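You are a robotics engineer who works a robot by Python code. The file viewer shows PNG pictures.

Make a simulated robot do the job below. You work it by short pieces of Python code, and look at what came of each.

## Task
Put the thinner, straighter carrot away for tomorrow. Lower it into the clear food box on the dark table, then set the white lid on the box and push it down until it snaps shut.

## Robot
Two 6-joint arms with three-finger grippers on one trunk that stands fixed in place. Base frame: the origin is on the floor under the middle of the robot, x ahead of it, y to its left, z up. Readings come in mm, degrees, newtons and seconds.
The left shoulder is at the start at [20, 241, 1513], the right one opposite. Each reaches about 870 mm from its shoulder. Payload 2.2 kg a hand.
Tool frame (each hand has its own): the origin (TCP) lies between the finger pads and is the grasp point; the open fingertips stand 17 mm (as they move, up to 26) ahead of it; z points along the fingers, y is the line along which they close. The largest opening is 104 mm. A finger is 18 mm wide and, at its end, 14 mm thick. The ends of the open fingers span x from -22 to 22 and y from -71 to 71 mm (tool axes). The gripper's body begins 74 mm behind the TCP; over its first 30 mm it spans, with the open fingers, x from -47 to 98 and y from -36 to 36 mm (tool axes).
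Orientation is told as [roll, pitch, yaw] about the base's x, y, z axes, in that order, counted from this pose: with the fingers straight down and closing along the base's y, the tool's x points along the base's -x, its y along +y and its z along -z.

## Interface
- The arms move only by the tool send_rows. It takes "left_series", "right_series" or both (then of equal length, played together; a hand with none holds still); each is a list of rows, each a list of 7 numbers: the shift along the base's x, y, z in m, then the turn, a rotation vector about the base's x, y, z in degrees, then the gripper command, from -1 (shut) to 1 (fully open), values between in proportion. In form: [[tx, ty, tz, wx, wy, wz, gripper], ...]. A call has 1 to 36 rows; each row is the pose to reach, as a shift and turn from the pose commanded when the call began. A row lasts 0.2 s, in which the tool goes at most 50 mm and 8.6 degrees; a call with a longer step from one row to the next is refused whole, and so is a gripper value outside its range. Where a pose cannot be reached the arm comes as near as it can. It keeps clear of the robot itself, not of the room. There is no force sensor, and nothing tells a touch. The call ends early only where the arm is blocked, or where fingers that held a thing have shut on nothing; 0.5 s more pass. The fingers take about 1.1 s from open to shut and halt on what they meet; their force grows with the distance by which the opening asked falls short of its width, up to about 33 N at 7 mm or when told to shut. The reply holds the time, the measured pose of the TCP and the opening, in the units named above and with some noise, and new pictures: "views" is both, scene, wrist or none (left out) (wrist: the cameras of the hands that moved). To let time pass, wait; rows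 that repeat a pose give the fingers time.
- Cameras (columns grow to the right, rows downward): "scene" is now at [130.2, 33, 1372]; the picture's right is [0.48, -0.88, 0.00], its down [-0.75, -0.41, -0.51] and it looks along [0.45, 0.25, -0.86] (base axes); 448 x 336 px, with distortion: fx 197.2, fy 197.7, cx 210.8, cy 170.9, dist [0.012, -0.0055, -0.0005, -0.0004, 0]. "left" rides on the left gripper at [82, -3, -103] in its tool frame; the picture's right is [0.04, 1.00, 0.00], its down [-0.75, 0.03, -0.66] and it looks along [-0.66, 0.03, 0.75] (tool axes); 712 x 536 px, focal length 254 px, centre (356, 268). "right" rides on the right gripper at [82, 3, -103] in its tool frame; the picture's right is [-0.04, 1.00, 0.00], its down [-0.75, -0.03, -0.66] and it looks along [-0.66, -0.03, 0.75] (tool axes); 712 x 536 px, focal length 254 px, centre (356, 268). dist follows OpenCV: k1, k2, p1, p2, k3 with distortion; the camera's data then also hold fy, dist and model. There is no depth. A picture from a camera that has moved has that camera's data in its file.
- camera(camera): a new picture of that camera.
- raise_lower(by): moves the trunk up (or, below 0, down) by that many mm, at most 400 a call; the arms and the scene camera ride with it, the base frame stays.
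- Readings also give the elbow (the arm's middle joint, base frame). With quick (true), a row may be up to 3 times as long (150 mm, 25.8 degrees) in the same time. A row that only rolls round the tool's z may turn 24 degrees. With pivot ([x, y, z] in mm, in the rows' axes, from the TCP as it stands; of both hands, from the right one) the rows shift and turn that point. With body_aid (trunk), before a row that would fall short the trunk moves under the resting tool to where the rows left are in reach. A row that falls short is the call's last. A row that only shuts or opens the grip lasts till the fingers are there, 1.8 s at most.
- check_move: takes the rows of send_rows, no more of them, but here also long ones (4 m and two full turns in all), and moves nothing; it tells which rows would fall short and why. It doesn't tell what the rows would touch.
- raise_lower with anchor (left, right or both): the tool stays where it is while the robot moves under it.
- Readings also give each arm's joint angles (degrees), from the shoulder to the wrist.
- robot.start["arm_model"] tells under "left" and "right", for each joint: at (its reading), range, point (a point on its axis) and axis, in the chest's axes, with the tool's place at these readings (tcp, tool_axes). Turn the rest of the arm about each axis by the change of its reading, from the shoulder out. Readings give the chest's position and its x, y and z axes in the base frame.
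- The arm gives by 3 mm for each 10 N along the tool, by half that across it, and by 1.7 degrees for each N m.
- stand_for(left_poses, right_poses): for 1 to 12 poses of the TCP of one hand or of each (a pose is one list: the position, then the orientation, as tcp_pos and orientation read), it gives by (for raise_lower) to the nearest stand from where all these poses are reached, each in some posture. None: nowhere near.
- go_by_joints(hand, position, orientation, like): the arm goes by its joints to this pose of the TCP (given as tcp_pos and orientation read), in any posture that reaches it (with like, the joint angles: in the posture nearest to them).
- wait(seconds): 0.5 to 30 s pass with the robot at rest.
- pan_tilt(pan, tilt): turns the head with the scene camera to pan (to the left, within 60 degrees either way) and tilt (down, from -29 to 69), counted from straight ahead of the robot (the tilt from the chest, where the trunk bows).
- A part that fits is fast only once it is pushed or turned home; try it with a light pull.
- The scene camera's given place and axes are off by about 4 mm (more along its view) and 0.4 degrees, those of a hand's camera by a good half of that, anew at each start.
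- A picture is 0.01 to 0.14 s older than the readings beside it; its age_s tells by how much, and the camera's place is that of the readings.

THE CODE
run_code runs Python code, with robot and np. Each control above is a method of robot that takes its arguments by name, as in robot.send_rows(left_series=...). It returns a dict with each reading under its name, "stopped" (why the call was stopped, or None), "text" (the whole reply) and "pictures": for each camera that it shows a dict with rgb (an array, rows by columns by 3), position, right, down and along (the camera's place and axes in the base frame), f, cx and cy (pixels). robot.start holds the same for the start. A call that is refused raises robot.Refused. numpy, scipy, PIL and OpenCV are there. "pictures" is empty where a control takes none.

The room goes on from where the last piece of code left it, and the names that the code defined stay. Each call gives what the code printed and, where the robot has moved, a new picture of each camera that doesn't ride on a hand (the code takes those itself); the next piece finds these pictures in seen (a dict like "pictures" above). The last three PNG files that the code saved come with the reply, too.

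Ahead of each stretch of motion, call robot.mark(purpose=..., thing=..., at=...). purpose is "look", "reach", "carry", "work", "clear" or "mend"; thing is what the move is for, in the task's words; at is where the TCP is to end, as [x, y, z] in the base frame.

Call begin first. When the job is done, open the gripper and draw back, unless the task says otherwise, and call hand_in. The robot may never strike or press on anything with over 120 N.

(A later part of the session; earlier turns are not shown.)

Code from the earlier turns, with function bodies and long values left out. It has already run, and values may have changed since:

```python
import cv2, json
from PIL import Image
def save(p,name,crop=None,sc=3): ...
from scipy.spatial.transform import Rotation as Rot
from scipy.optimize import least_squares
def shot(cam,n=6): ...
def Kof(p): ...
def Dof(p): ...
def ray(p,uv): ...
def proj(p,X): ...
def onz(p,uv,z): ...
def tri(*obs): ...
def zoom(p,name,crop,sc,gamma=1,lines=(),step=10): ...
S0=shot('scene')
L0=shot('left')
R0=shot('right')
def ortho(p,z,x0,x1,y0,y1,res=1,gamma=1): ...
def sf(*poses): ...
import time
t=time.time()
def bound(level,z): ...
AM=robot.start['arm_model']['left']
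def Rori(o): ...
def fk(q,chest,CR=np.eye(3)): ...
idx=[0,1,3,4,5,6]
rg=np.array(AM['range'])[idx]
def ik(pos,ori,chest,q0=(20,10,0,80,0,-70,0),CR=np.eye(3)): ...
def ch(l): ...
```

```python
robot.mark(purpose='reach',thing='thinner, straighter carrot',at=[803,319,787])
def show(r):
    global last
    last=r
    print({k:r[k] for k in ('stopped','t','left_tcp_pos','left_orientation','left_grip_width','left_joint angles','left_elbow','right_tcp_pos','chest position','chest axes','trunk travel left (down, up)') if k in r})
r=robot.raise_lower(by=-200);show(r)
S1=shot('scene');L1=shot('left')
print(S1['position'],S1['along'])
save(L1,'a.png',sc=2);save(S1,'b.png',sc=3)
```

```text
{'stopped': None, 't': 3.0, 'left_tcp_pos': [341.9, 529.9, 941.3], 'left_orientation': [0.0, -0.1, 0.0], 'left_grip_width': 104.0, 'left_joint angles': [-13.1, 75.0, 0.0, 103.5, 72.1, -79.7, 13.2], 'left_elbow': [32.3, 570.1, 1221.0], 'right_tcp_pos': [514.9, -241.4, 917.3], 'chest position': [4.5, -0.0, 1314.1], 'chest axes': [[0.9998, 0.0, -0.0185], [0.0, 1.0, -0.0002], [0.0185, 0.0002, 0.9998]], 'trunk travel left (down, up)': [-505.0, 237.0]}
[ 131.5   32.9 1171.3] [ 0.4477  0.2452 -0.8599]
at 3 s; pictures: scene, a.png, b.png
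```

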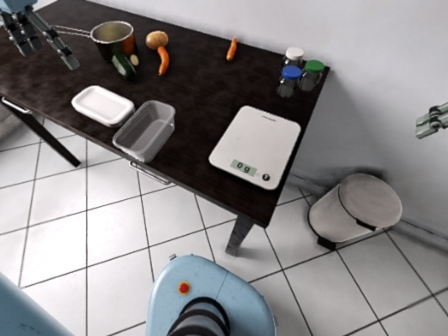

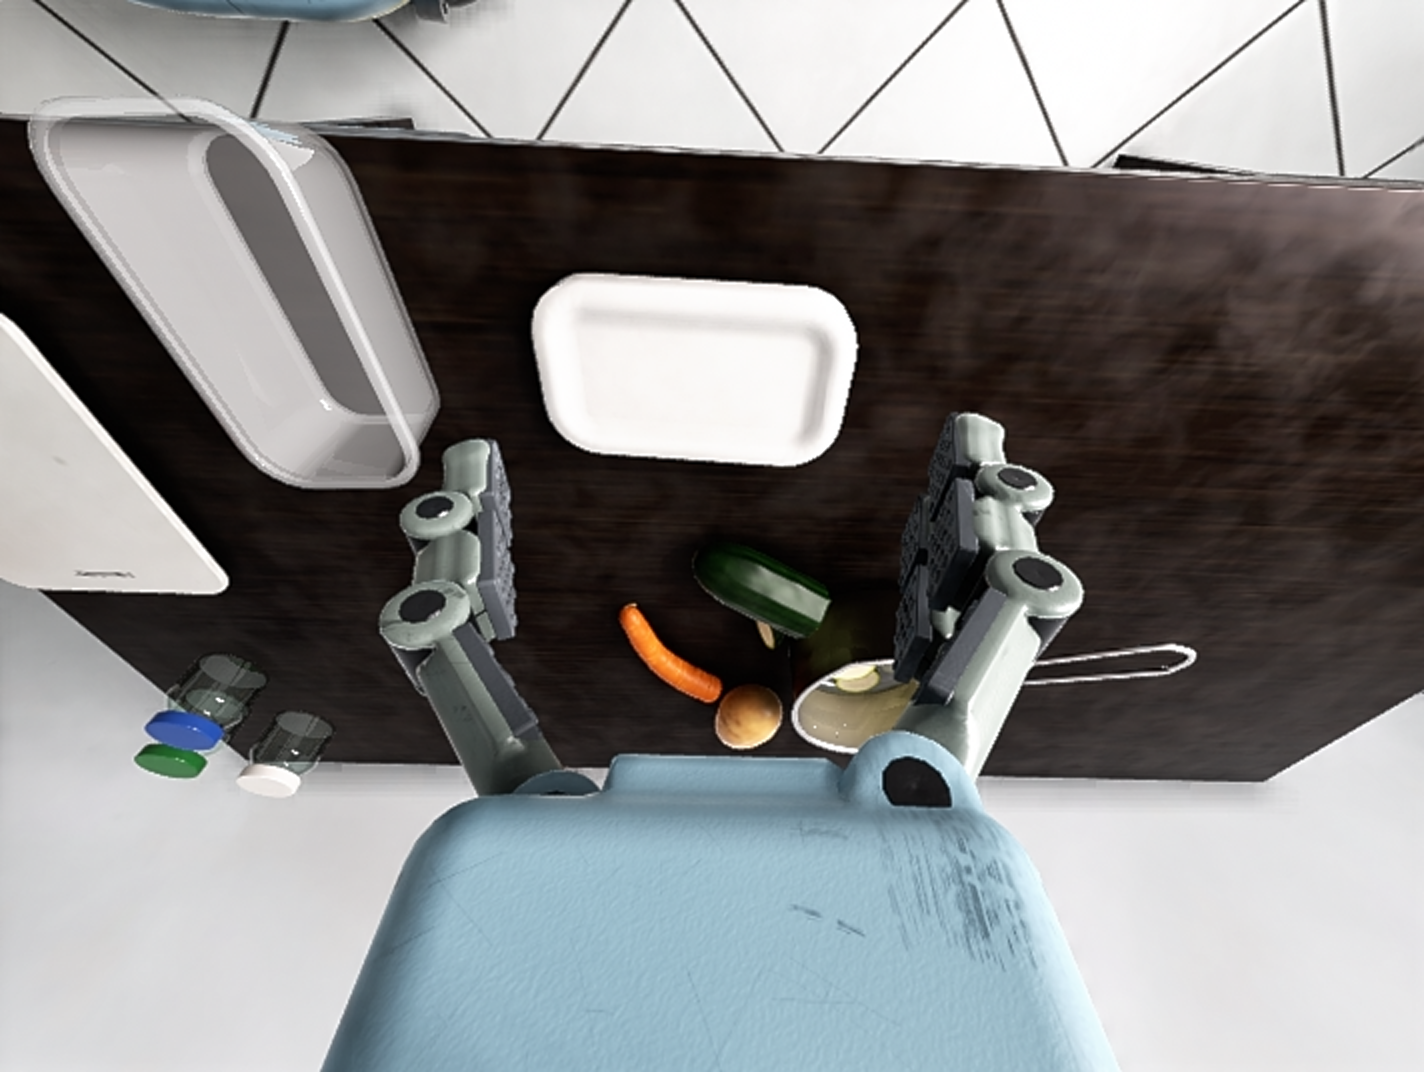

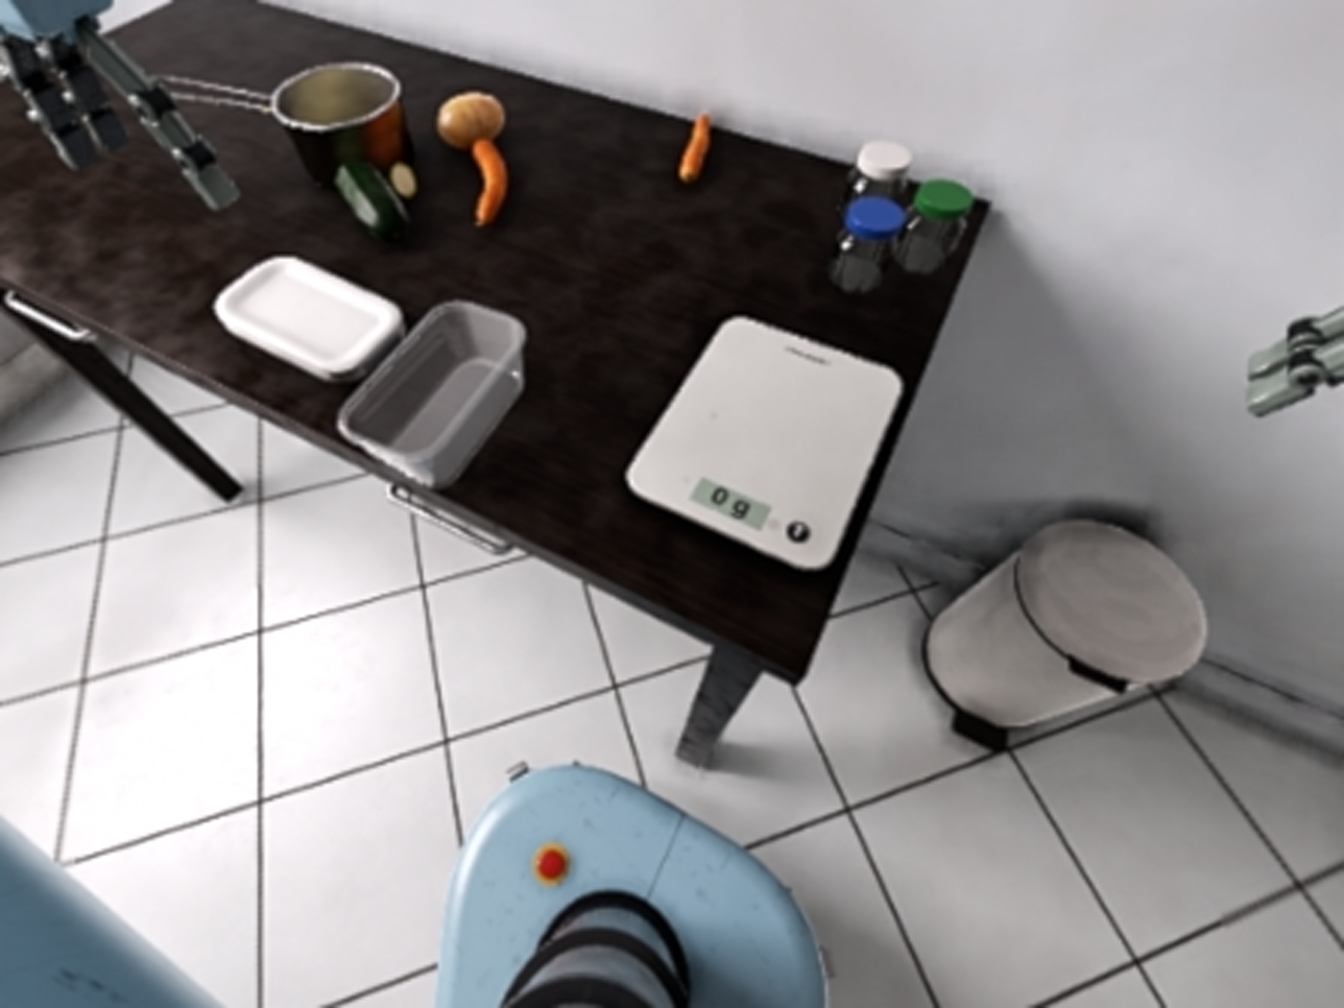

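```python
from scipy.spatial.transform import Slerp
cmd={'p':np.array(last['left_tcp_pos'],float),'R':Rot.from_euler('xyz',last['left_orientation'],degrees=True),'w':104.}
def g(w): return float(np.clip(w/52-1,-1,1))
def plan(wps,v=40,wv=7,ease=True,nmin=2):
    """wps: list of (pos, ori, width); smooth path through/near them"""
    P=[cmd['p']]+[np.array(w[0],float) for w in wps]
    Rs=Rot.concatenate([cmd['R']]+[w[1] if isinstance(w[1],Rot) else Rot.from_euler('xyz',w[1],degrees=True) for w in wps])
    W=[cmd['w']]+[w[2] for w in wps]
    d=[max(np.linalg.norm(P[i+1]-P[i])/v,np.degrees((Rs[i+1]*Rs[i].inv()).magnitude())/wv,1e-3) for i in range(len(wps))]
    s=np.r_[0,np.cumsum(d)];T=s[-1]
    n=max(nmin,int(np.ceil(T+(2 if ease else 0))))
    vel=np.ones(n)
    if ease and n>=4: vel[[0,-1]]=.33;vel[[1,-2]]=.7
    u=np.minimum(np.cumsum(vel)/vel.sum()*T,T)
    sl=Slerp(s,Rs);P=np.array(P)
    pts=np.array([[np.interp(x,s,P[:,k]) for k in range(3)] for x in u])
    if len(wps)>1:
        e=np.vstack([P[0],pts]);pts[:-1]=.25*e[:-2]+.5*e[1:-1]+.25*e[2:]
    rows=[[*((pts[i]-cmd['p'])/1000),*(sl(x)*cmd['R'].inv()).as_rotvec(degrees=True),g(np.interp(x,s,W))] for i,x in enumerate(u)]
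    return [list(map(float,r)) for r in rows],{'p':P[-1],'R':Rs[-1],'w':W[-1]}
def chk(wps,**k):
    rows,_=plan(wps,**k);print(len(rows),robot.check_move(left_series=rows)['text'])
def go(wps,**k):
    rows,new=plan(wps,**k);r=robot.send_rows(left_series=rows);show(r)
    cmd.update(new)
    if r['stopped']: print(r['text']);sync()
    return r
def sync(): cmd['p']=np.array(last['left_tcp_pos'],float);cmd['R']=Rot.from_euler('xyz',last['left_orientation'],degrees=True)
chk([((720,298,945),(0,-21,17),66)])
for l in (-200,-300,-400,-500,-530):
    c=ch(l);CR=Rot.from_euler('y',c[0]/290).as_matrix()
    print(l,*ik(np.array((720,298,945)),(0,-21,17),c,CR=CR),'|',*ik(np.array((803,319,787)),(0,-21,17),c,CR=CR))
```

```text
14 every row is in reach
-200 [ 58.2   3.1   0.   36.9  -3.6 -73.6  15.1] 0.0 [ 329.  261. 1152.] | [ 58.3   4.3   0.   10.6  -3.3 -34.5  15.6] 98.6 [ 329.  267. 1153.]
-300 [ 61.    3.5   0.   53.2  -3.3 -90.9  13.7] 0.0 [ 341.  263. 1057.] | [ 67.9   4.4   0.   10.6  -3.4 -46.   14.7] 56.7 [ 357.  268. 1095.]
-400 [  69.7    3.7    0.    61.    -3.4 -104.4   12.5] 0.0 [370. 264. 987.] | [ 79.6   4.6   0.   10.6  -3.6 -59.4  13.8] 23.8 [ 386.  269. 1044.]
-500 [  82.9    3.8    0.    63.8   -4.1 -115.    11.1] 5.3 [409. 265. 934.] | [ 88.1   4.8   0.   21.5  -3.4 -78.5  12.5] 0.0 [414. 271. 965.]
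-530 [  88.3    3.7    0.    60.4   -4.7 -115.    10.8] 16.3 [420. 264. 929.] | [ 87.9   5.    0.   30.2  -3.2 -85.7  12.1] 0.0 [419. 272. 926.]
at 3 s; pictures: scene
```

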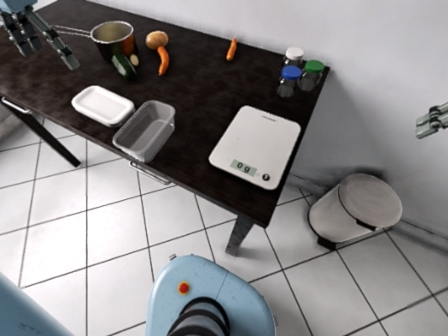

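```python
for Wp,o in (((735,302,920),(0,-24,17)),((745,304,930),(0,-25,17)),((735,302,900),(0,-25,17))):
  chk([(Wp,o,66)])
  for l in (-200,-500,-530):
    c=ch(l);CR=Rot.from_euler('y',c[0]/290).as_matrix()
    print(l,*ik(np.array(Wp),o,c,CR=CR))
```

```text
14 every row is in reach
-200 [ 62.3   3.1   0.   23.3  -5.  -61.3  16.1] 0.0 [ 340.  260. 1174.]
-500 [  79.7    4.     0.    65.    -4.3 -110.6   11.2] 0.0 [404. 266. 916.]
-530 [  83.9    4.     0.    65.    -4.6 -113.6   10.8] 0.0 [415. 266. 903.]
14 every row is in reach
-200 [ 68.5   3.1   0.   12.3  -5.9 -55.5  16.7] 0.0 [ 354.  261. 1209.]
-500 [  81.9    4.     0.    61.8   -4.6 -108.6   11.1] 0.0 [407. 266. 928.]
-530 [  86.2    4.     0.    61.6   -4.9 -111.5   10.7] 0.0 [417. 266. 916.]
14 every row is in reach
-200 [ 64.8   2.9   0.   14.3  -6.  -53.9  17.1] 0.0 [ 346.  260. 1188.]
-500 [  76.5    3.9    0.    67.5   -4.4 -108.9   11.4] 0.0 [398. 266. 897.]
-530 [  80.6    4.     0.    67.8   -4.6 -112.1   11. ] 0.0 [409. 266. 883.]
at 3 s; pictures: scene
```

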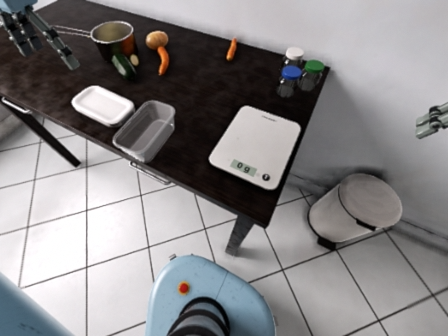

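```python
robot.mark(purpose='reach',thing='thinner, straighter carrot',at=[803,319,787])
r=go([((738,303,940),(0,-24,17),62)])
S2=shot('scene');L2=shot('left')
save(L2,'a.png',sc=2);save(S2,'b.png',sc=3)
```

```text
{'stopped': None, 't': 6.4, 'left_tcp_pos': [736.0, 300.1, 938.5], 'left_orientation': [0.1, -23.9, 16.8], 'left_grip_width': 61.8, 'left_joint angles': [62.1, 3.2, 0.0, 27.4, -4.7, -65.5, 15.4], 'left_elbow': [339.4, 259.8, 1171.3], 'right_tcp_pos': [515.6, -242.1, 916.4], 'chest position': [4.8, -0.1, 1314.0], 'chest axes': [[0.9998, 0.0, -0.0189], [0.0, 1.0, -0.0001], [0.0189, 0.0001, 0.9998]], 'trunk travel left (down, up)': [-505.0, 237.0]}
at 6 s; pictures: scene, a.png, b.png
```

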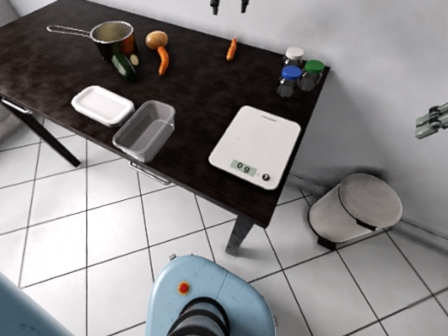

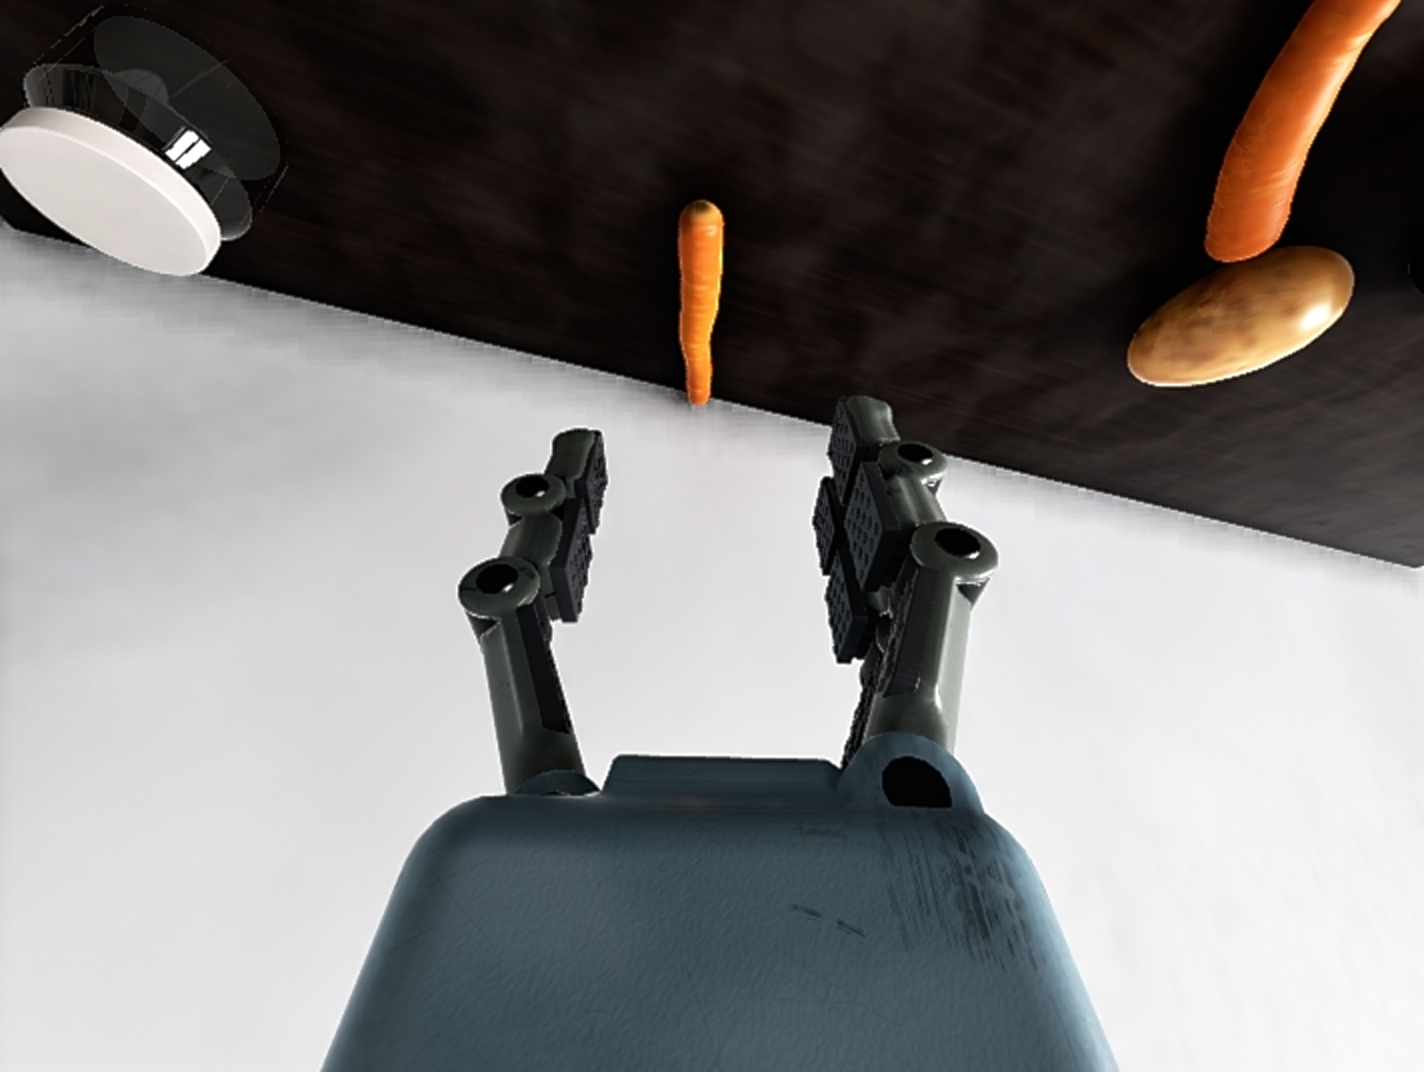

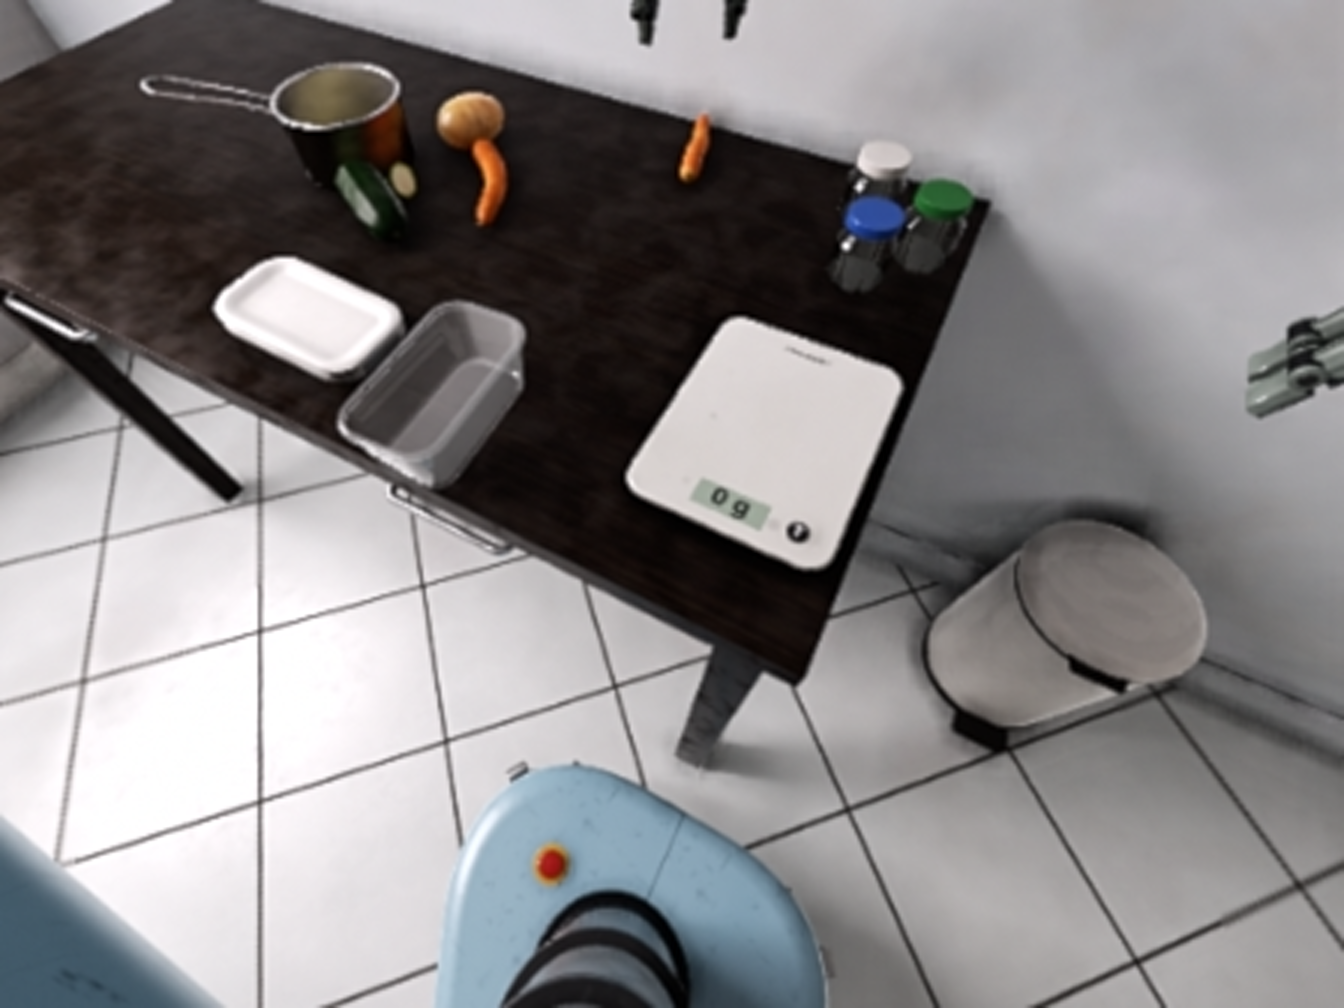

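```python
def orth_raw(p,z,x0,x1,y0,y1,res):
    xs=np.arange(x0,x1,res);ys=np.arange(y0,y1,res)
    X,Y=np.meshgrid(xs,ys,indexing='ij');P=np.stack([X.ravel(),Y.ravel(),np.full(X.size,z)],1).astype(float)
    uv=proj(p,P).reshape(*X.shape,2).astype(np.float32)
    gr=cv2.cvtColor(p['rgb'],cv2.COLOR_RGB2GRAY).astype(np.float32)
    im=cv2.remap(gr,uv[...,0],uv[...,1],cv2.INTER_LINEAR,borderValue=255)
    im[(((P-p['position'])@p['along'])<10).reshape(X.shape)]=255
    return im
def hp(a): 
    a=np.log(a+8);return cv2.GaussianBlur(a,(0,0),1.2)-cv2.GaussianBlur(a,(0,0),8)
def match(pa,pb,z,res=1.5,h=20,s=14,thr=.75):
    A=orth_raw(pa,z,285,900,0,1000,res);B=orth_raw(pb,z,285,900,0,1000,res);a=hp(A);b=hp(B);out=[]
    for i in range(h+s,A.shape[0]-h-s,18):
        for j in range(h+s,A.shape[1]-h-s,18):
            if A[i-h-8:i+h+8,j-h-8:j+h+8].max()>100 or B[i-h-s:i+h+s,j-h-s:j+h+s].max()>100: continue
            c=cv2.matchTemplate(b[i-h-s:i+h+s+1,j-h-s:j+h+s+1],a[i-h:i+h+1,j-h:j+h+1],cv2.TM_CCOEFF_NORMED)
            u,v=np.unravel_index(c.argmax(),c.shape)
            if c.max()<thr or min(u,v)==0 or max(u,v)==2*s: continue
            du=.5*(c[u-1,v]-c[u+1,v])/(c[u-1,v]-2*c[u,v]+c[u+1,v]);dv=.5*(c[u,v-1]-c[u,v+1])/(c[u,v-1]-2*c[u,v]+c[u,v+1])
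            Xa=[285+i*res,j*res,z];Xb=[285+(i+u-s+du)*res,(j+v-s+dv)*res,z]
            out.append((proj(pa,np.array(Xa))[0],proj(pb,np.array(Xb))[0],np.array(Xa),np.array(Xb)-Xa))
    return out
V={'L0':L0,'L1':L1,'L2':L2,'S0':S0,'S1':S1,'R0':R0};MM={}
for a,b in (('L0','L1'),('L0','L2'),('L1','L2'),('S0','S1'),('L0','S0'),('L0','S1'),('L0','R0')):
    m=match(V[a],V[b],755.);MM[a,b]=m
    if m: print(a,b,len(m),np.median([x[3] for x in m],0).round(1),np.std([x[3] for x in m],0).round(1))
def corr(p,c):
    M=np.array([p['right'],p['down'],p['along']]).T
    q=dict(p);q['position']=p['position']+M@c[3:];M=M@Rot.from_rotvec(c[:3],degrees=True).as_matrix()
    q['right'],q['down'],q['along']=M.T;return q
def onzs(p,uv,z):
    n=cv2.undistortPoints(np.array(uv,float).reshape(-1,1,2),Kof(p),Dof(p))[:,0]
    d=np.outer(n[:,0],p['right'])+np.outer(n[:,1],p['down'])+p['along']
    return p['position']+d*((z-p['position'][2])/d[:,2])[:,None]
def solve():
    def f(x):
        C={'L':x[1:7],'S':x[7:13],'R':x[13:19]};res=[]
        for (a,b),m in MM.items():
            if not m: continue
            A=onzs(corr(V[a],C[a[0]]),[k[0] for k in m],x[0]);B=onzs(corr(V[b],C[b[0]]),[k[1] for k in m],x[0])
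            res.append((A-B)[:,:2].ravel()/1.0)
        res.append(x[1:]/np.array([.3]*3+[2.5]*3+[.45]*3+[5]*3+[.3]*3+[2.5]*3))
        return np.concatenate(res)
    r=least_squares(f,np.r_[755,np.zeros(18)],loss='soft_l1')
    print(r.x.round(2),np.median(abs(r.fun)),np.sqrt(np.diag(np.linalg.inv(r.jac.T@r.jac)))[:7].round(2));return r.x
cal=solve()
```

```text
L0 L1 36 [ 0.1 -1.9  0. ] [1.3 0.6 0. ]
L0 L2 17 [-0.2  2.3  0. ] [0.8 0.6 0. ]
L1 L2 12 [0.7 4.3 0. ] [1.  1.2 0. ]
S0 S1 164 [2.2 2.3 0. ] [1.6 1.4 0. ]
L0 S0 104 [9.  7.4 0. ] [4.2 2.  0. ]
L0 S1 77 [12.6 10.8  0. ] [5.9 2.5 0. ]
L0 R0 11 [5.  2.6 0. ] [0.4 1.2 0. ]
[ 7.5798e+02  9.0000e-02 -1.3000e-01 -3.5000e-01  7.3000e-01  1.6700e+00
 -7.4000e-01 -2.9000e-01 -1.3000e-01  3.6000e-01  1.2400e+00  4.5500e+00
  4.6000e-01  0.0000e+00  2.0000e-01 -3.2000e-01 -2.0000e-01  6.8000e-01
  8.0000e-02] 0.32815976069099406 [1.64 0.04 0.06 0.07 1.75 1.41 1.41]
at 6 s; pictures: none, as the robot has not moved
```

```python
np.set_printoptions(suppress=True,precision=2)
cL=lambda p:corr(p,cal[1:7]);cS=lambda p:corr(p,cal[7:13]);cR=lambda p:corr(p,cal[13:19])
zoom(L2,'a.png',(300,85,400,215),8,.7)
print(tri((cS(S0),(225.3,103.5)),(cL(L0),(265.5,290.5)),(cR(R0),(612.5,239.5)),(cL(L2),(350.5,103))))
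print(tri((cS(S0),(229.8,85)),(cL(L0),(287.5,319)),(cR(R0),(596.5,281.5)),(cL(L2),(349,200))))
def omask(p):
    im=p['rgb'].astype(int);return (im[...,0]-im[...,2]>60)&(im[...,0]>90)
def carrot_axis(p,z,seed):
    m=omask(p).astype(np.uint8);n,lab=cv2.connectedComponents(m);k=lab[seed[1],seed[0]]
    v,u=np.nonzero(lab==k);P=onzs(p,np.c_[u,v],z)[:,:2];return P
P=carrot_axis(cL(L2),771,(350,150));d=np.array([np.cos(np.radians(17)),np.sin(np.radians(17))]);nn=np.array([-d[1],d[0]])
a=(P-[768,308])@d;b=(P-[768,308])@nn;print(a.min(),a.max())
P2=carrot_axis(cR(R0),771,(603,262));a2=(P2-[768,308])@d;b2=(P2-[768,308])@nn
for s_ in range(0,135,10):
    k=abs(a-s_)<3;k2=abs(a2-s_)<4
    if k.any():print(s_,b[k].min().round(1),b[k].max().round(1),(b[k].mean()).round(1),b2[k2].mean().round(1))
Image.fromarray(np.hstack([ortho(cL(L2),771,560,940,260,640,.5,.7),ortho(cL(L0),771,560,940,260,640,.5,.7)])).save('b.png')
```

```text
(array([766.3, 305.4, 768.5]), [array([0.4, 0.4]), array([ 0.4, -0.2]), array([1.2, 0.5]), array([-0.1,  0.2])])
(array([894.7, 345.8, 765.1]), [array([0.3, 0.1]), array([0. , 0.3]), array([ 0.2, -0. ]), array([ 0.8, -0.5])])
-6.08470692080526 130.66428255964246
0 -7.8 7.9 0.5 -0.2
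10 -12.6 8.5 -1.9 -2.3
20 -12.8 9.0 -2.0 -2.6
30 -12.0 9.3 -1.8 -2.6
40 -12.3 8.8 -2.1 -2.6
50 -12.5 8.3 -2.3 -3.4
60 -12.8 6.5 -3.1 -4.6
70 -13.0 4.6 -4.2 -5.0
80 -13.1 4.9 -3.8 -6.5
90 -10.9 5.3 -1.9 -5.8
100 -9.8 5.6 -1.9 -4.6
110 -9.9 5.9 -2.2 -4.8
120 -8.6 6.1 -1.7 -3.0
130 -5.9 2.3 -1.6 -2.8
at 6 s; pictures: a.png, b.png
```

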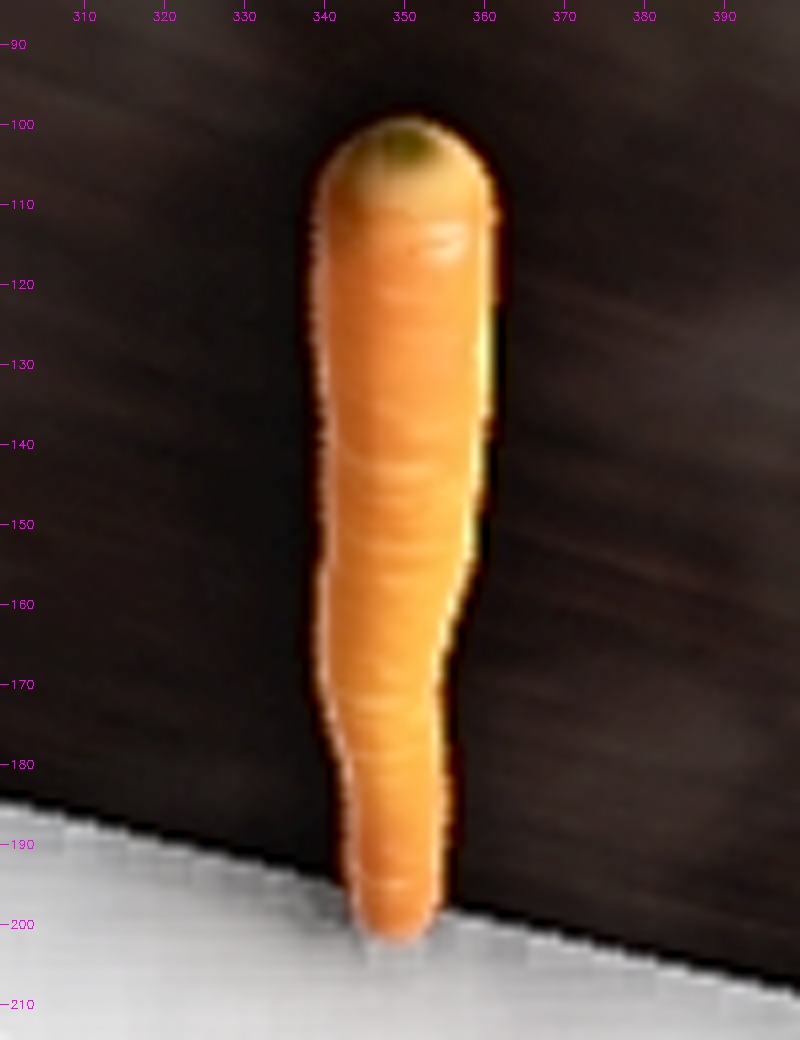

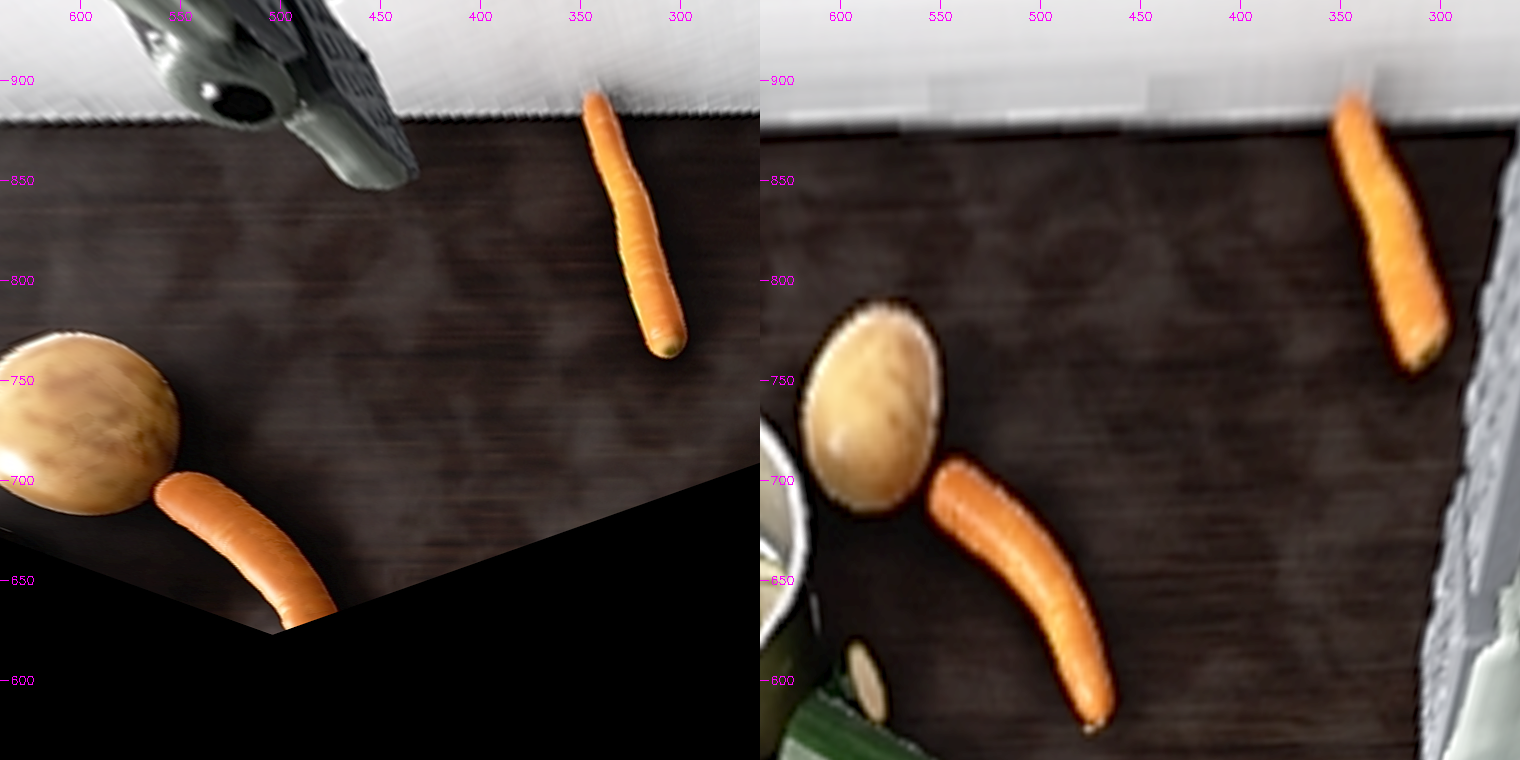

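```python
robot.mark(purpose='reach',thing='thinner, straighter carrot',at=[797,315,791])
r=robot.raise_lower(by=-310,anchor='left');show(r);sync()
S3=shot('scene');L3=shot('left')
save(S3,'b.png',sc=3)
for pt in (-18,-19,-20,-21): chk([((790,312.5,835),(0,pt,17),50),((797,314.6,791),(0,pt,17),50)])
```

```text
{'stopped': None, 't': 11.7, 'left_tcp_pos': [737.1, 302.3, 939.8], 'left_orientation': [0.0, -23.9, 16.8], 'left_grip_width': 61.8, 'left_joint angles': [85.7, 4.0, 0.0, 62.4, -4.5, -112.4, 10.6], 'left_elbow': [412.2, 266.2, 928.3], 'right_tcp_pos': [485.0, -239.7, 525.9], 'chest position': [56.6, -0.8, 1003.4], 'chest axes': [[0.9763, 0.0, -0.2166], [0.0, 1.0, 0.0], [0.2166, 0.0, 0.9763]], 'trunk travel left (down, up)': [-195.0, 547.0]}
7 every row is in reach
7 every row is in reach
7 every row is in reach
7 every row is in reach
at 12 s; pictures: scene, b.png
```

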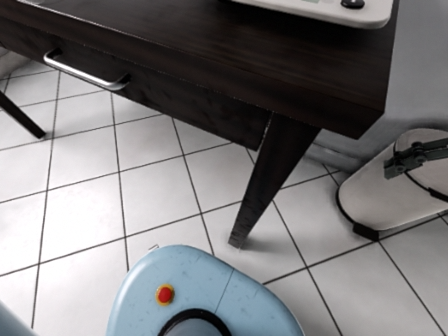

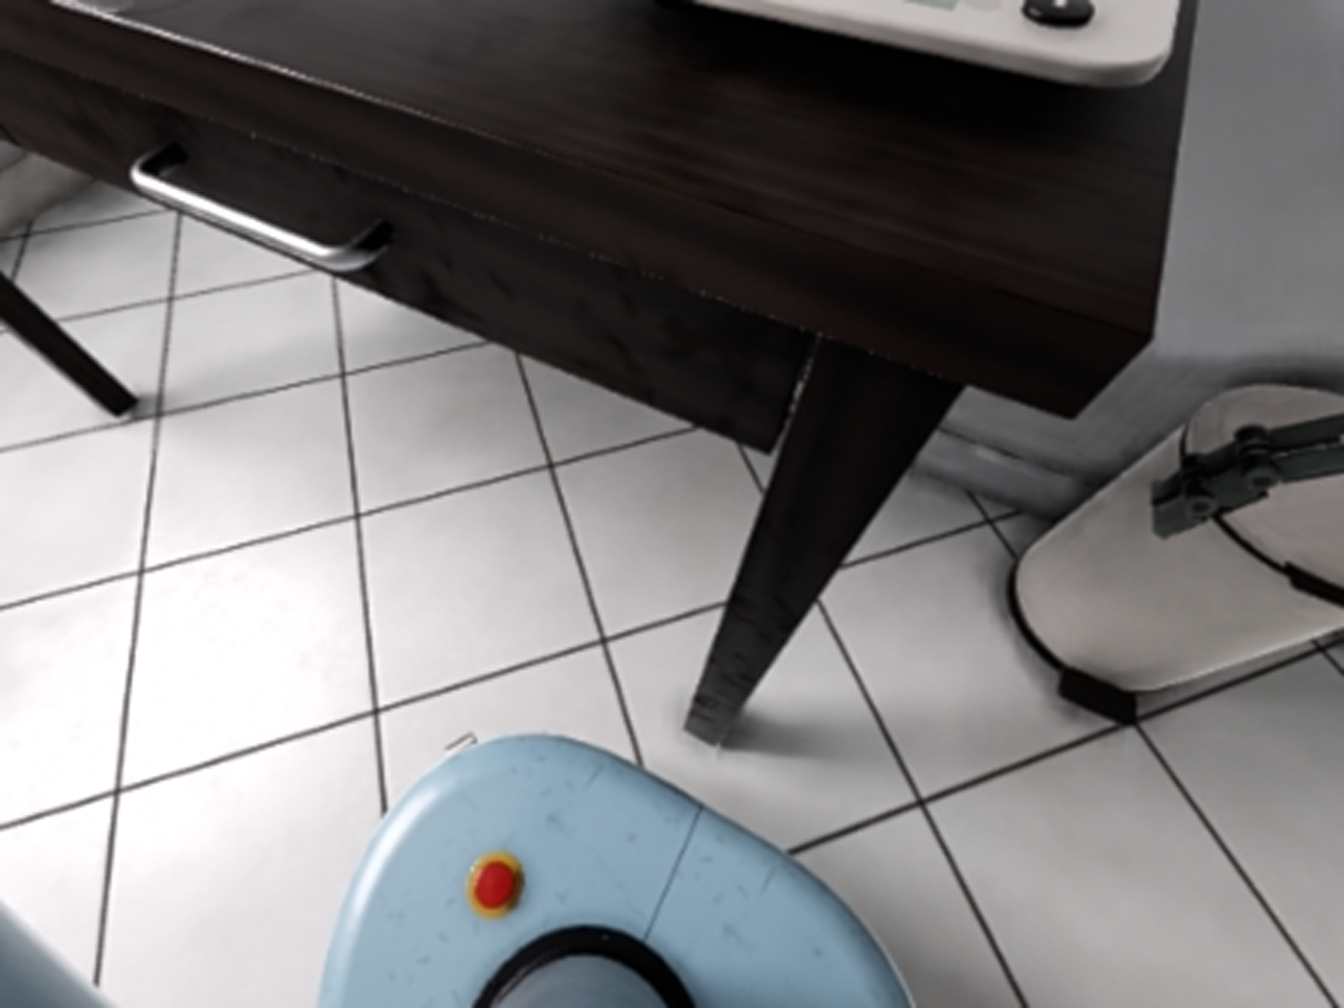

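```python
def sim(wps,**k):
    rows,_=plan(wps,**k);c=np.array(last['chest position']);CR=np.array(last['chest axes']).T;q=last['left_joint angles']
    for r_ in rows:
        p=cmd['p']+1000*np.array(r_[:3]);o=(Rot.from_rotvec(r_[3:6],degrees=True)*cmd['R']).as_euler('xyz',degrees=True)
        q,e,el=ik(p,o,c,q,CR);print(p.round(),o.round(),q,e,el)
sim([((786,311,832),(0,-18,17),50),((795,314,791),(0,-18,17),50)])
for pt in (-15,-16,-17): chk([((786,311,832),(0,-18,17),50),((795,314,791),(0,pt,17),50)])
```

```text
[743. 303. 928.] [ -0. -23.  17.] [  85.1    4.2    0.    60.8   -4.1 -110.6   10.8] 0.0 [411. 266. 927.]
[752. 305. 908.] [ -0. -22.  17.] [  85.1    4.4    0.    56.9   -3.7 -107.8   11.1] 0.0 [411. 266. 926.]
[764. 307. 881.] [ -0. -21.  17.] [  85.6    4.6    0.    50.5   -3.2 -103.5   11.5] 0.0 [412. 267. 929.]
[776. 309. 852.] [ -0. -19.  17.] [ 87.1   4.7   0.   41.9  -2.9 -97.9  11.8] 0.0 [414. 268. 938.]
[786. 311. 825.] [  0. -18.  17.] [ 89.2   4.8   0.   32.6  -2.7 -91.8  12. ] 0.0 [416. 269. 950.]
[792. 313. 804.] [  0. -18.  17.] [ 90.    4.8   0.   27.1  -2.8 -87.1  12.2] 0.0 [416. 269. 955.]
[795. 314. 791.] [  0. -18.  17.] [ 90.8   4.9   0.   23.1  -2.8 -83.8  12.3] 0.0 [417. 269. 960.]
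7 left hand would fall short: row 7 (row 7: the arm is stretched; short by 12.0 mm and 1.0 degrees; the last pose is in reach with the trunk moved by -50.0 mm; with body_aid the robot looks for a place from which the rows are in reach)
7 left hand would fall short: row 7 (row 7: the arm is stretched; short by 6.0 mm and 0.0 degrees; the last pose is in reach with the trunk moved by -50.0 mm; with body_aid the robot looks for a place from which the rows are in reach)
7 every row is in reach
at 12 s; pictures: scene
```

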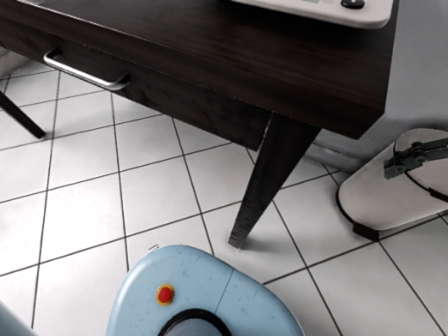

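```python
robot.mark(purpose='reach',thing='thinner, straighter carrot',at=[795,314,791])
r=go([((787,311.5,822),(0,-18,17),48)],v=35)
L4=shot('left');V['L4']=L4;V['L3']=L3
for a,b in (('L2','L4'),('L0','L4'),('L3','L4'),('L0','L3'),('L1','L3')):
    m=match(V[a],V[b],758.);MM[a,b]=m
    if m: print(a,b,len(m),np.median([x[3] for x in m],0).round(1),np.std([x[3] for x in m],0).round(1))
cal=solve()
save(L4,'a.png',sc=2)
```

```text
{'stopped': None, 't': 13.5, 'left_tcp_pos': [786.5, 311.2, 821.7], 'left_orientation': [0.0, -17.8, 17.1], 'left_grip_width': 48.8, 'left_joint angles': [88.9, 4.6, 0.0, 32.8, -2.8, -91.8, 12.3], 'left_elbow': [417.0, 268.7, 945.7], 'right_tcp_pos': [485.2, -240.8, 526.0], 'chest position': [56.7, -0.8, 1003.3], 'chest axes': [[0.9762, 0.0, -0.2167], [0.0, 1.0, 0.0], [0.2167, 0.0, 0.9762]], 'trunk travel left (down, up)': [-195.0, 547.0]}
L2 L4 7 [ 0.3 -0.1  0. ] [0.6 1.  0. ]
L0 L4 2 [ 1.2 -0.7  0. ] [0.2 0.2 0. ]
L3 L4 7 [0.9 1.3 0. ] [0.7 0.9 0. ]
L0 L3 17 [ 0.4 -2.   0. ] [0.9 0.5 0. ]
L1 L3 12 [ 3.5 -0.2  0. ] [0.6 0.5 0. ]
[756.17   0.05  -0.16  -0.34   1.79   0.52   0.93  -0.28  -0.11   0.38
   0.6    4.93   2.36   0.02   0.13  -0.34   0.16   0.49   0.22] 0.3504051381955833 [1.37 0.03 0.05 0.06 1.82 1.15 1.16]
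at 14 s; pictures: scene, a.png
```

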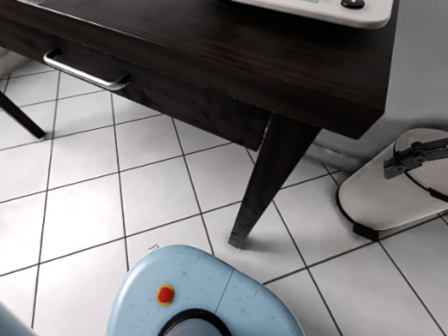

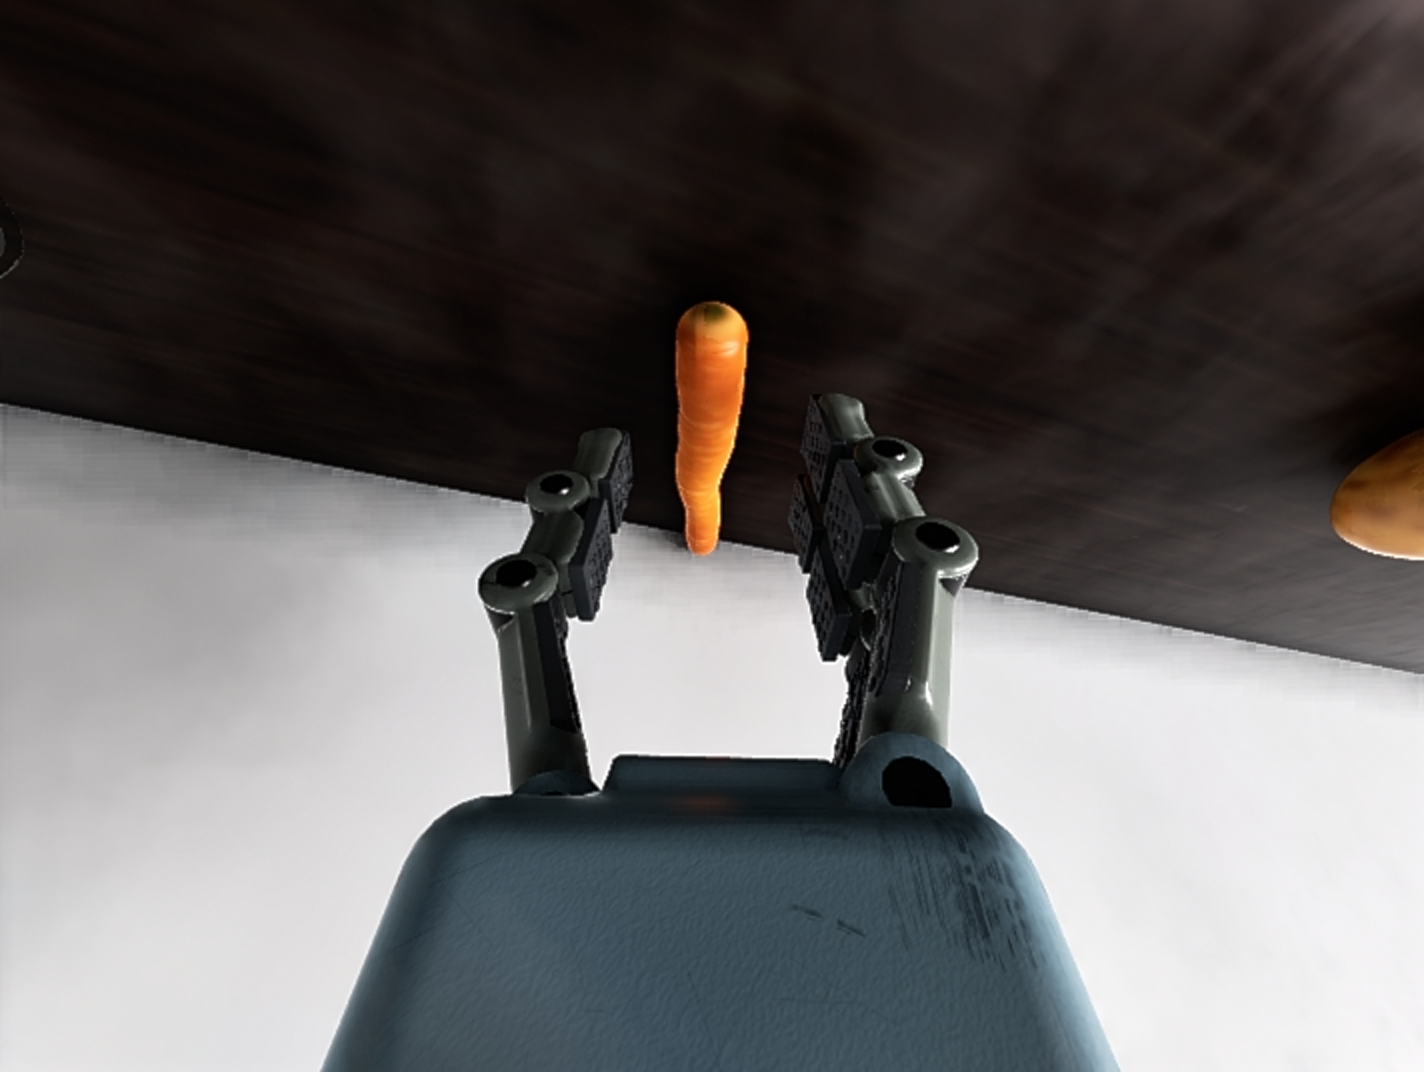

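```python
def T(): return np.array(last['left_tcp_pos']),Rori(last['left_orientation'])
p0,R0_=T();c=cL(L4)
def onplane(p,uv,o,n):
    d=ray(p,uv);return p['position']+d*((o-p['position'])@n)/(d@n)
for uv,x in (((405.7,197.3),22),((313.3,215.3),9)):
    print(R0_.T@(onplane(c,uv,p0+R0_[:,0]*x,R0_[:,0])-p0))
print(tri((cL(L2),(350.3,102.5)),(c,(356,155.5)),(cL(L0),(265.5,290.5))))
print(tri((cL(L2),(349,200.5)),(c,(350.5,275.5)),(cL(L0),(287.5,319))))
P=carrot_axis(c,767.5,(355,200));a=(P-[795,314])@d;b=(P-[795,314])@nn
for s_ in range(-20,90,10):
    k=abs(a-s_)<2;print(s_,b[k].min().round(1),b[k].max().round(1))
zoom(L4,'a.png',(280,140,440,290),7,.55)
```

```text
[22.   28.35 26.74]
[  9.   -22.38  26.23]
(array([765.4, 305.7, 768.6]), [array([-0.4, -0.2]), array([0.6, 0.5]), array([-0., -0.])])
(array([895.5, 346. , 765.2]), [array([ 0. , -0.3]), array([ 0.8, -1.9]), array([-0.2,  0.8])])
-20 -9.8 11.4
-10 -10.0 11.4
0 -9.5 11.7
10 -9.7 11.2
20 -9.8 11.1
30 -10.8 9.8
40 -10.9 8.0
50 -11.1 6.3
60 -9.6 7.7
70 -7.1 8.2
80 -7.1 8.6
at 14 s; pictures: a.png
```

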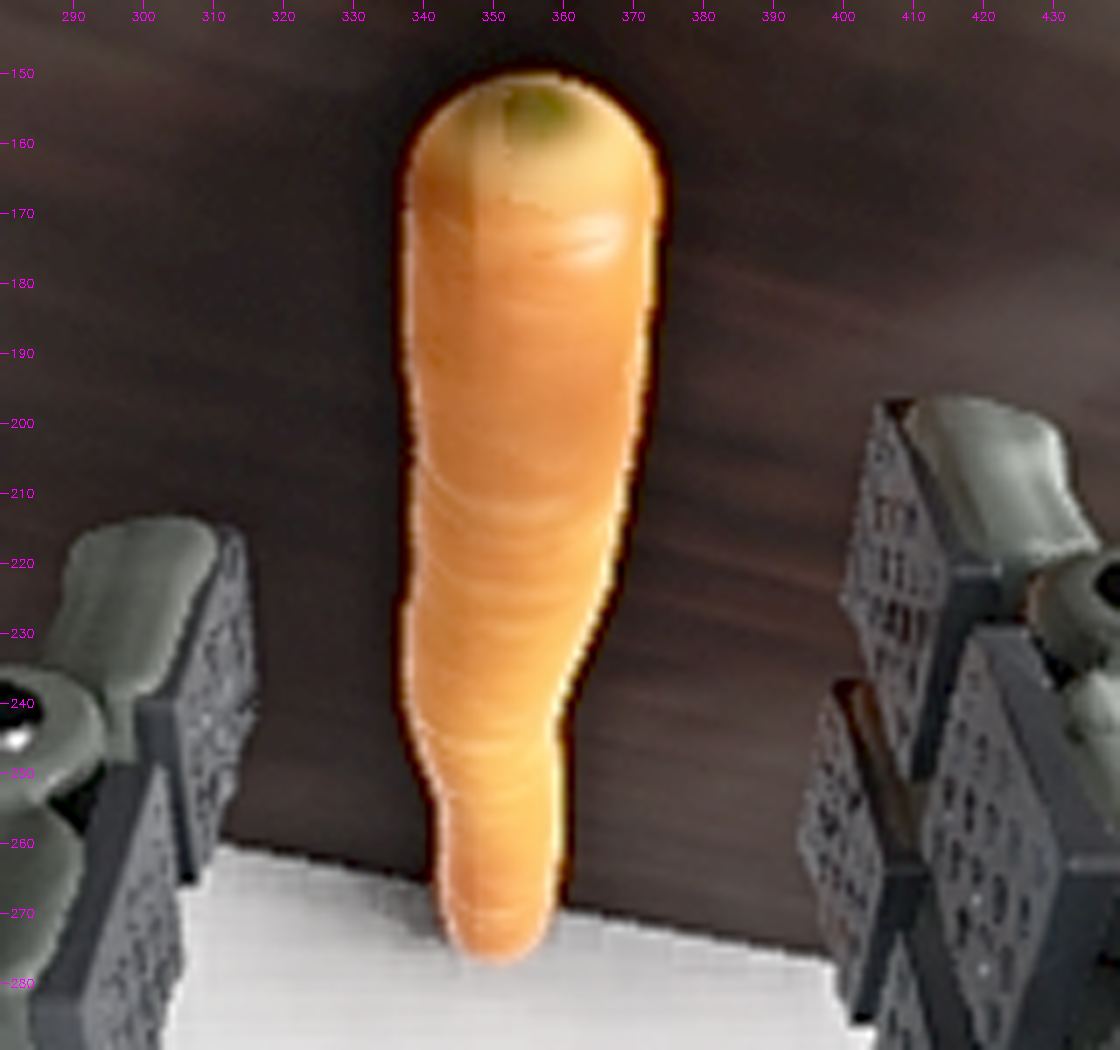

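```python
FT=[(L4,*T())]
def solve():
    def f(x):
        C={'L':x[1:7],'S':x[7:13],'R':x[13:19]};res=[]
        for (a,b),m in MM.items():
            if not m: continue
            A=onzs(corr(V[a],C[a[0]]),[k[0] for k in m],x[0]);B=onzs(corr(V[b],C[b[0]]),[k[1] for k in m],x[0])
            res.append((A-B)[:,:2].ravel()/max(1,(len(m)/10)**.5))
        p,o,R=FT[0];c=corr(p,C['L'])
        a=R.T@(onplane(c,(405.7,197.3),o+R[:,0]*22,R[:,0])-o);b=R.T@(onplane(c,(313.3,215.3),o+R[:,0]*9,R[:,0])-o)
        res.append([(a[1]+b[1])/.7,(a[2]+b[2]-52)/2])
        res.append(x[1:]/np.array([.3]*3+[2.5]*3+[.45]*3+[5]*3+[.3]*3+[2.5]*3))
        return np.concatenate(res)
    r=least_squares(f,np.r_[755,np.zeros(18)],loss='soft_l1')
    print(r.x.round(2),np.median(abs(r.fun)),np.sqrt(np.diag(np.linalg.inv(r.jac.T@r.jac)))[:7].round(2));return r.x
cal=solve()
P=carrot_axis(cL(L4),767.5,(355,200));a=(P-[795,314])@d;b=(P-[795,314])@nn;k=abs(a-8)<15;off=(b[k].min()+b[k].max())/2;print(off)
G=np.r_[np.array([795,314])+off*nn,789.3]
robot.mark(purpose='reach',thing='thinner, straighter carrot',at=G.tolist())
go([(G,(0,-18,17),42)],v=16)
def grip(w,n=1):
    r=robot.send_rows(left_series=[[0,0,0,0,0,0,g(w)]]*n);cmd['w']=w;show(r);return r
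grip(0)
L5=shot('left');save(L5,'a.png',sc=2)
```

```text
[755.71   0.02  -0.1   -0.4   -1.23   0.4    0.99  -0.26  -0.18   0.28
   4.75   5.75   2.24  -0.1    0.1   -0.4   -2.24   0.88   0.51] 0.12449014591489715 [1.23 0.04 0.06 0.07 0.39 0.57 1.2 ]
-2.0291185035103743
{'stopped': None, 't': 15.1, 'left_tcp_pos': [795.7, 311.8, 791.5], 'left_orientation': [0.5, -17.8, 17.1], 'left_grip_width': 40.6, 'left_joint angles': [92.0, 4.5, 0.0, 20.8, -3.5, -83.0, 12.8], 'left_elbow': [418.7, 269.6, 967.7], 'right_tcp_pos': [485.1, -240.8, 526.0], 'chest position': [56.4, -0.8, 1003.4], 'chest axes': [[0.9763, 0.0001, -0.2164], [-0.0001, 1.0, 0.0], [0.2164, 0.0, 0.9763]], 'trunk travel left (down, up)': [-195.0, 547.0]}
{'stopped': None, 't': 15.9, 'left_tcp_pos': [795.4, 311.9, 791.8], 'left_orientation': [0.1, -18.1, 17.3], 'left_grip_width': 21.8, 'left_joint angles': [91.3, 4.6, 0.0, 22.2, -3.1, -83.5, 12.7], 'left_elbow': [416.6, 270.6, 960.4], 'right_tcp_pos': [485.0, -241.0, 526.1], 'chest position': [56.1, -0.8, 1003.4], 'chest axes': [[0.9764, 0.0001, -0.2161], [0.0, 1.0, 0.0001], [0.2161, -0.0001, 0.9764]], 'trunk travel left (down, up)': [-195.0, 547.0]}
at 16 s; pictures: scene, a.png
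```

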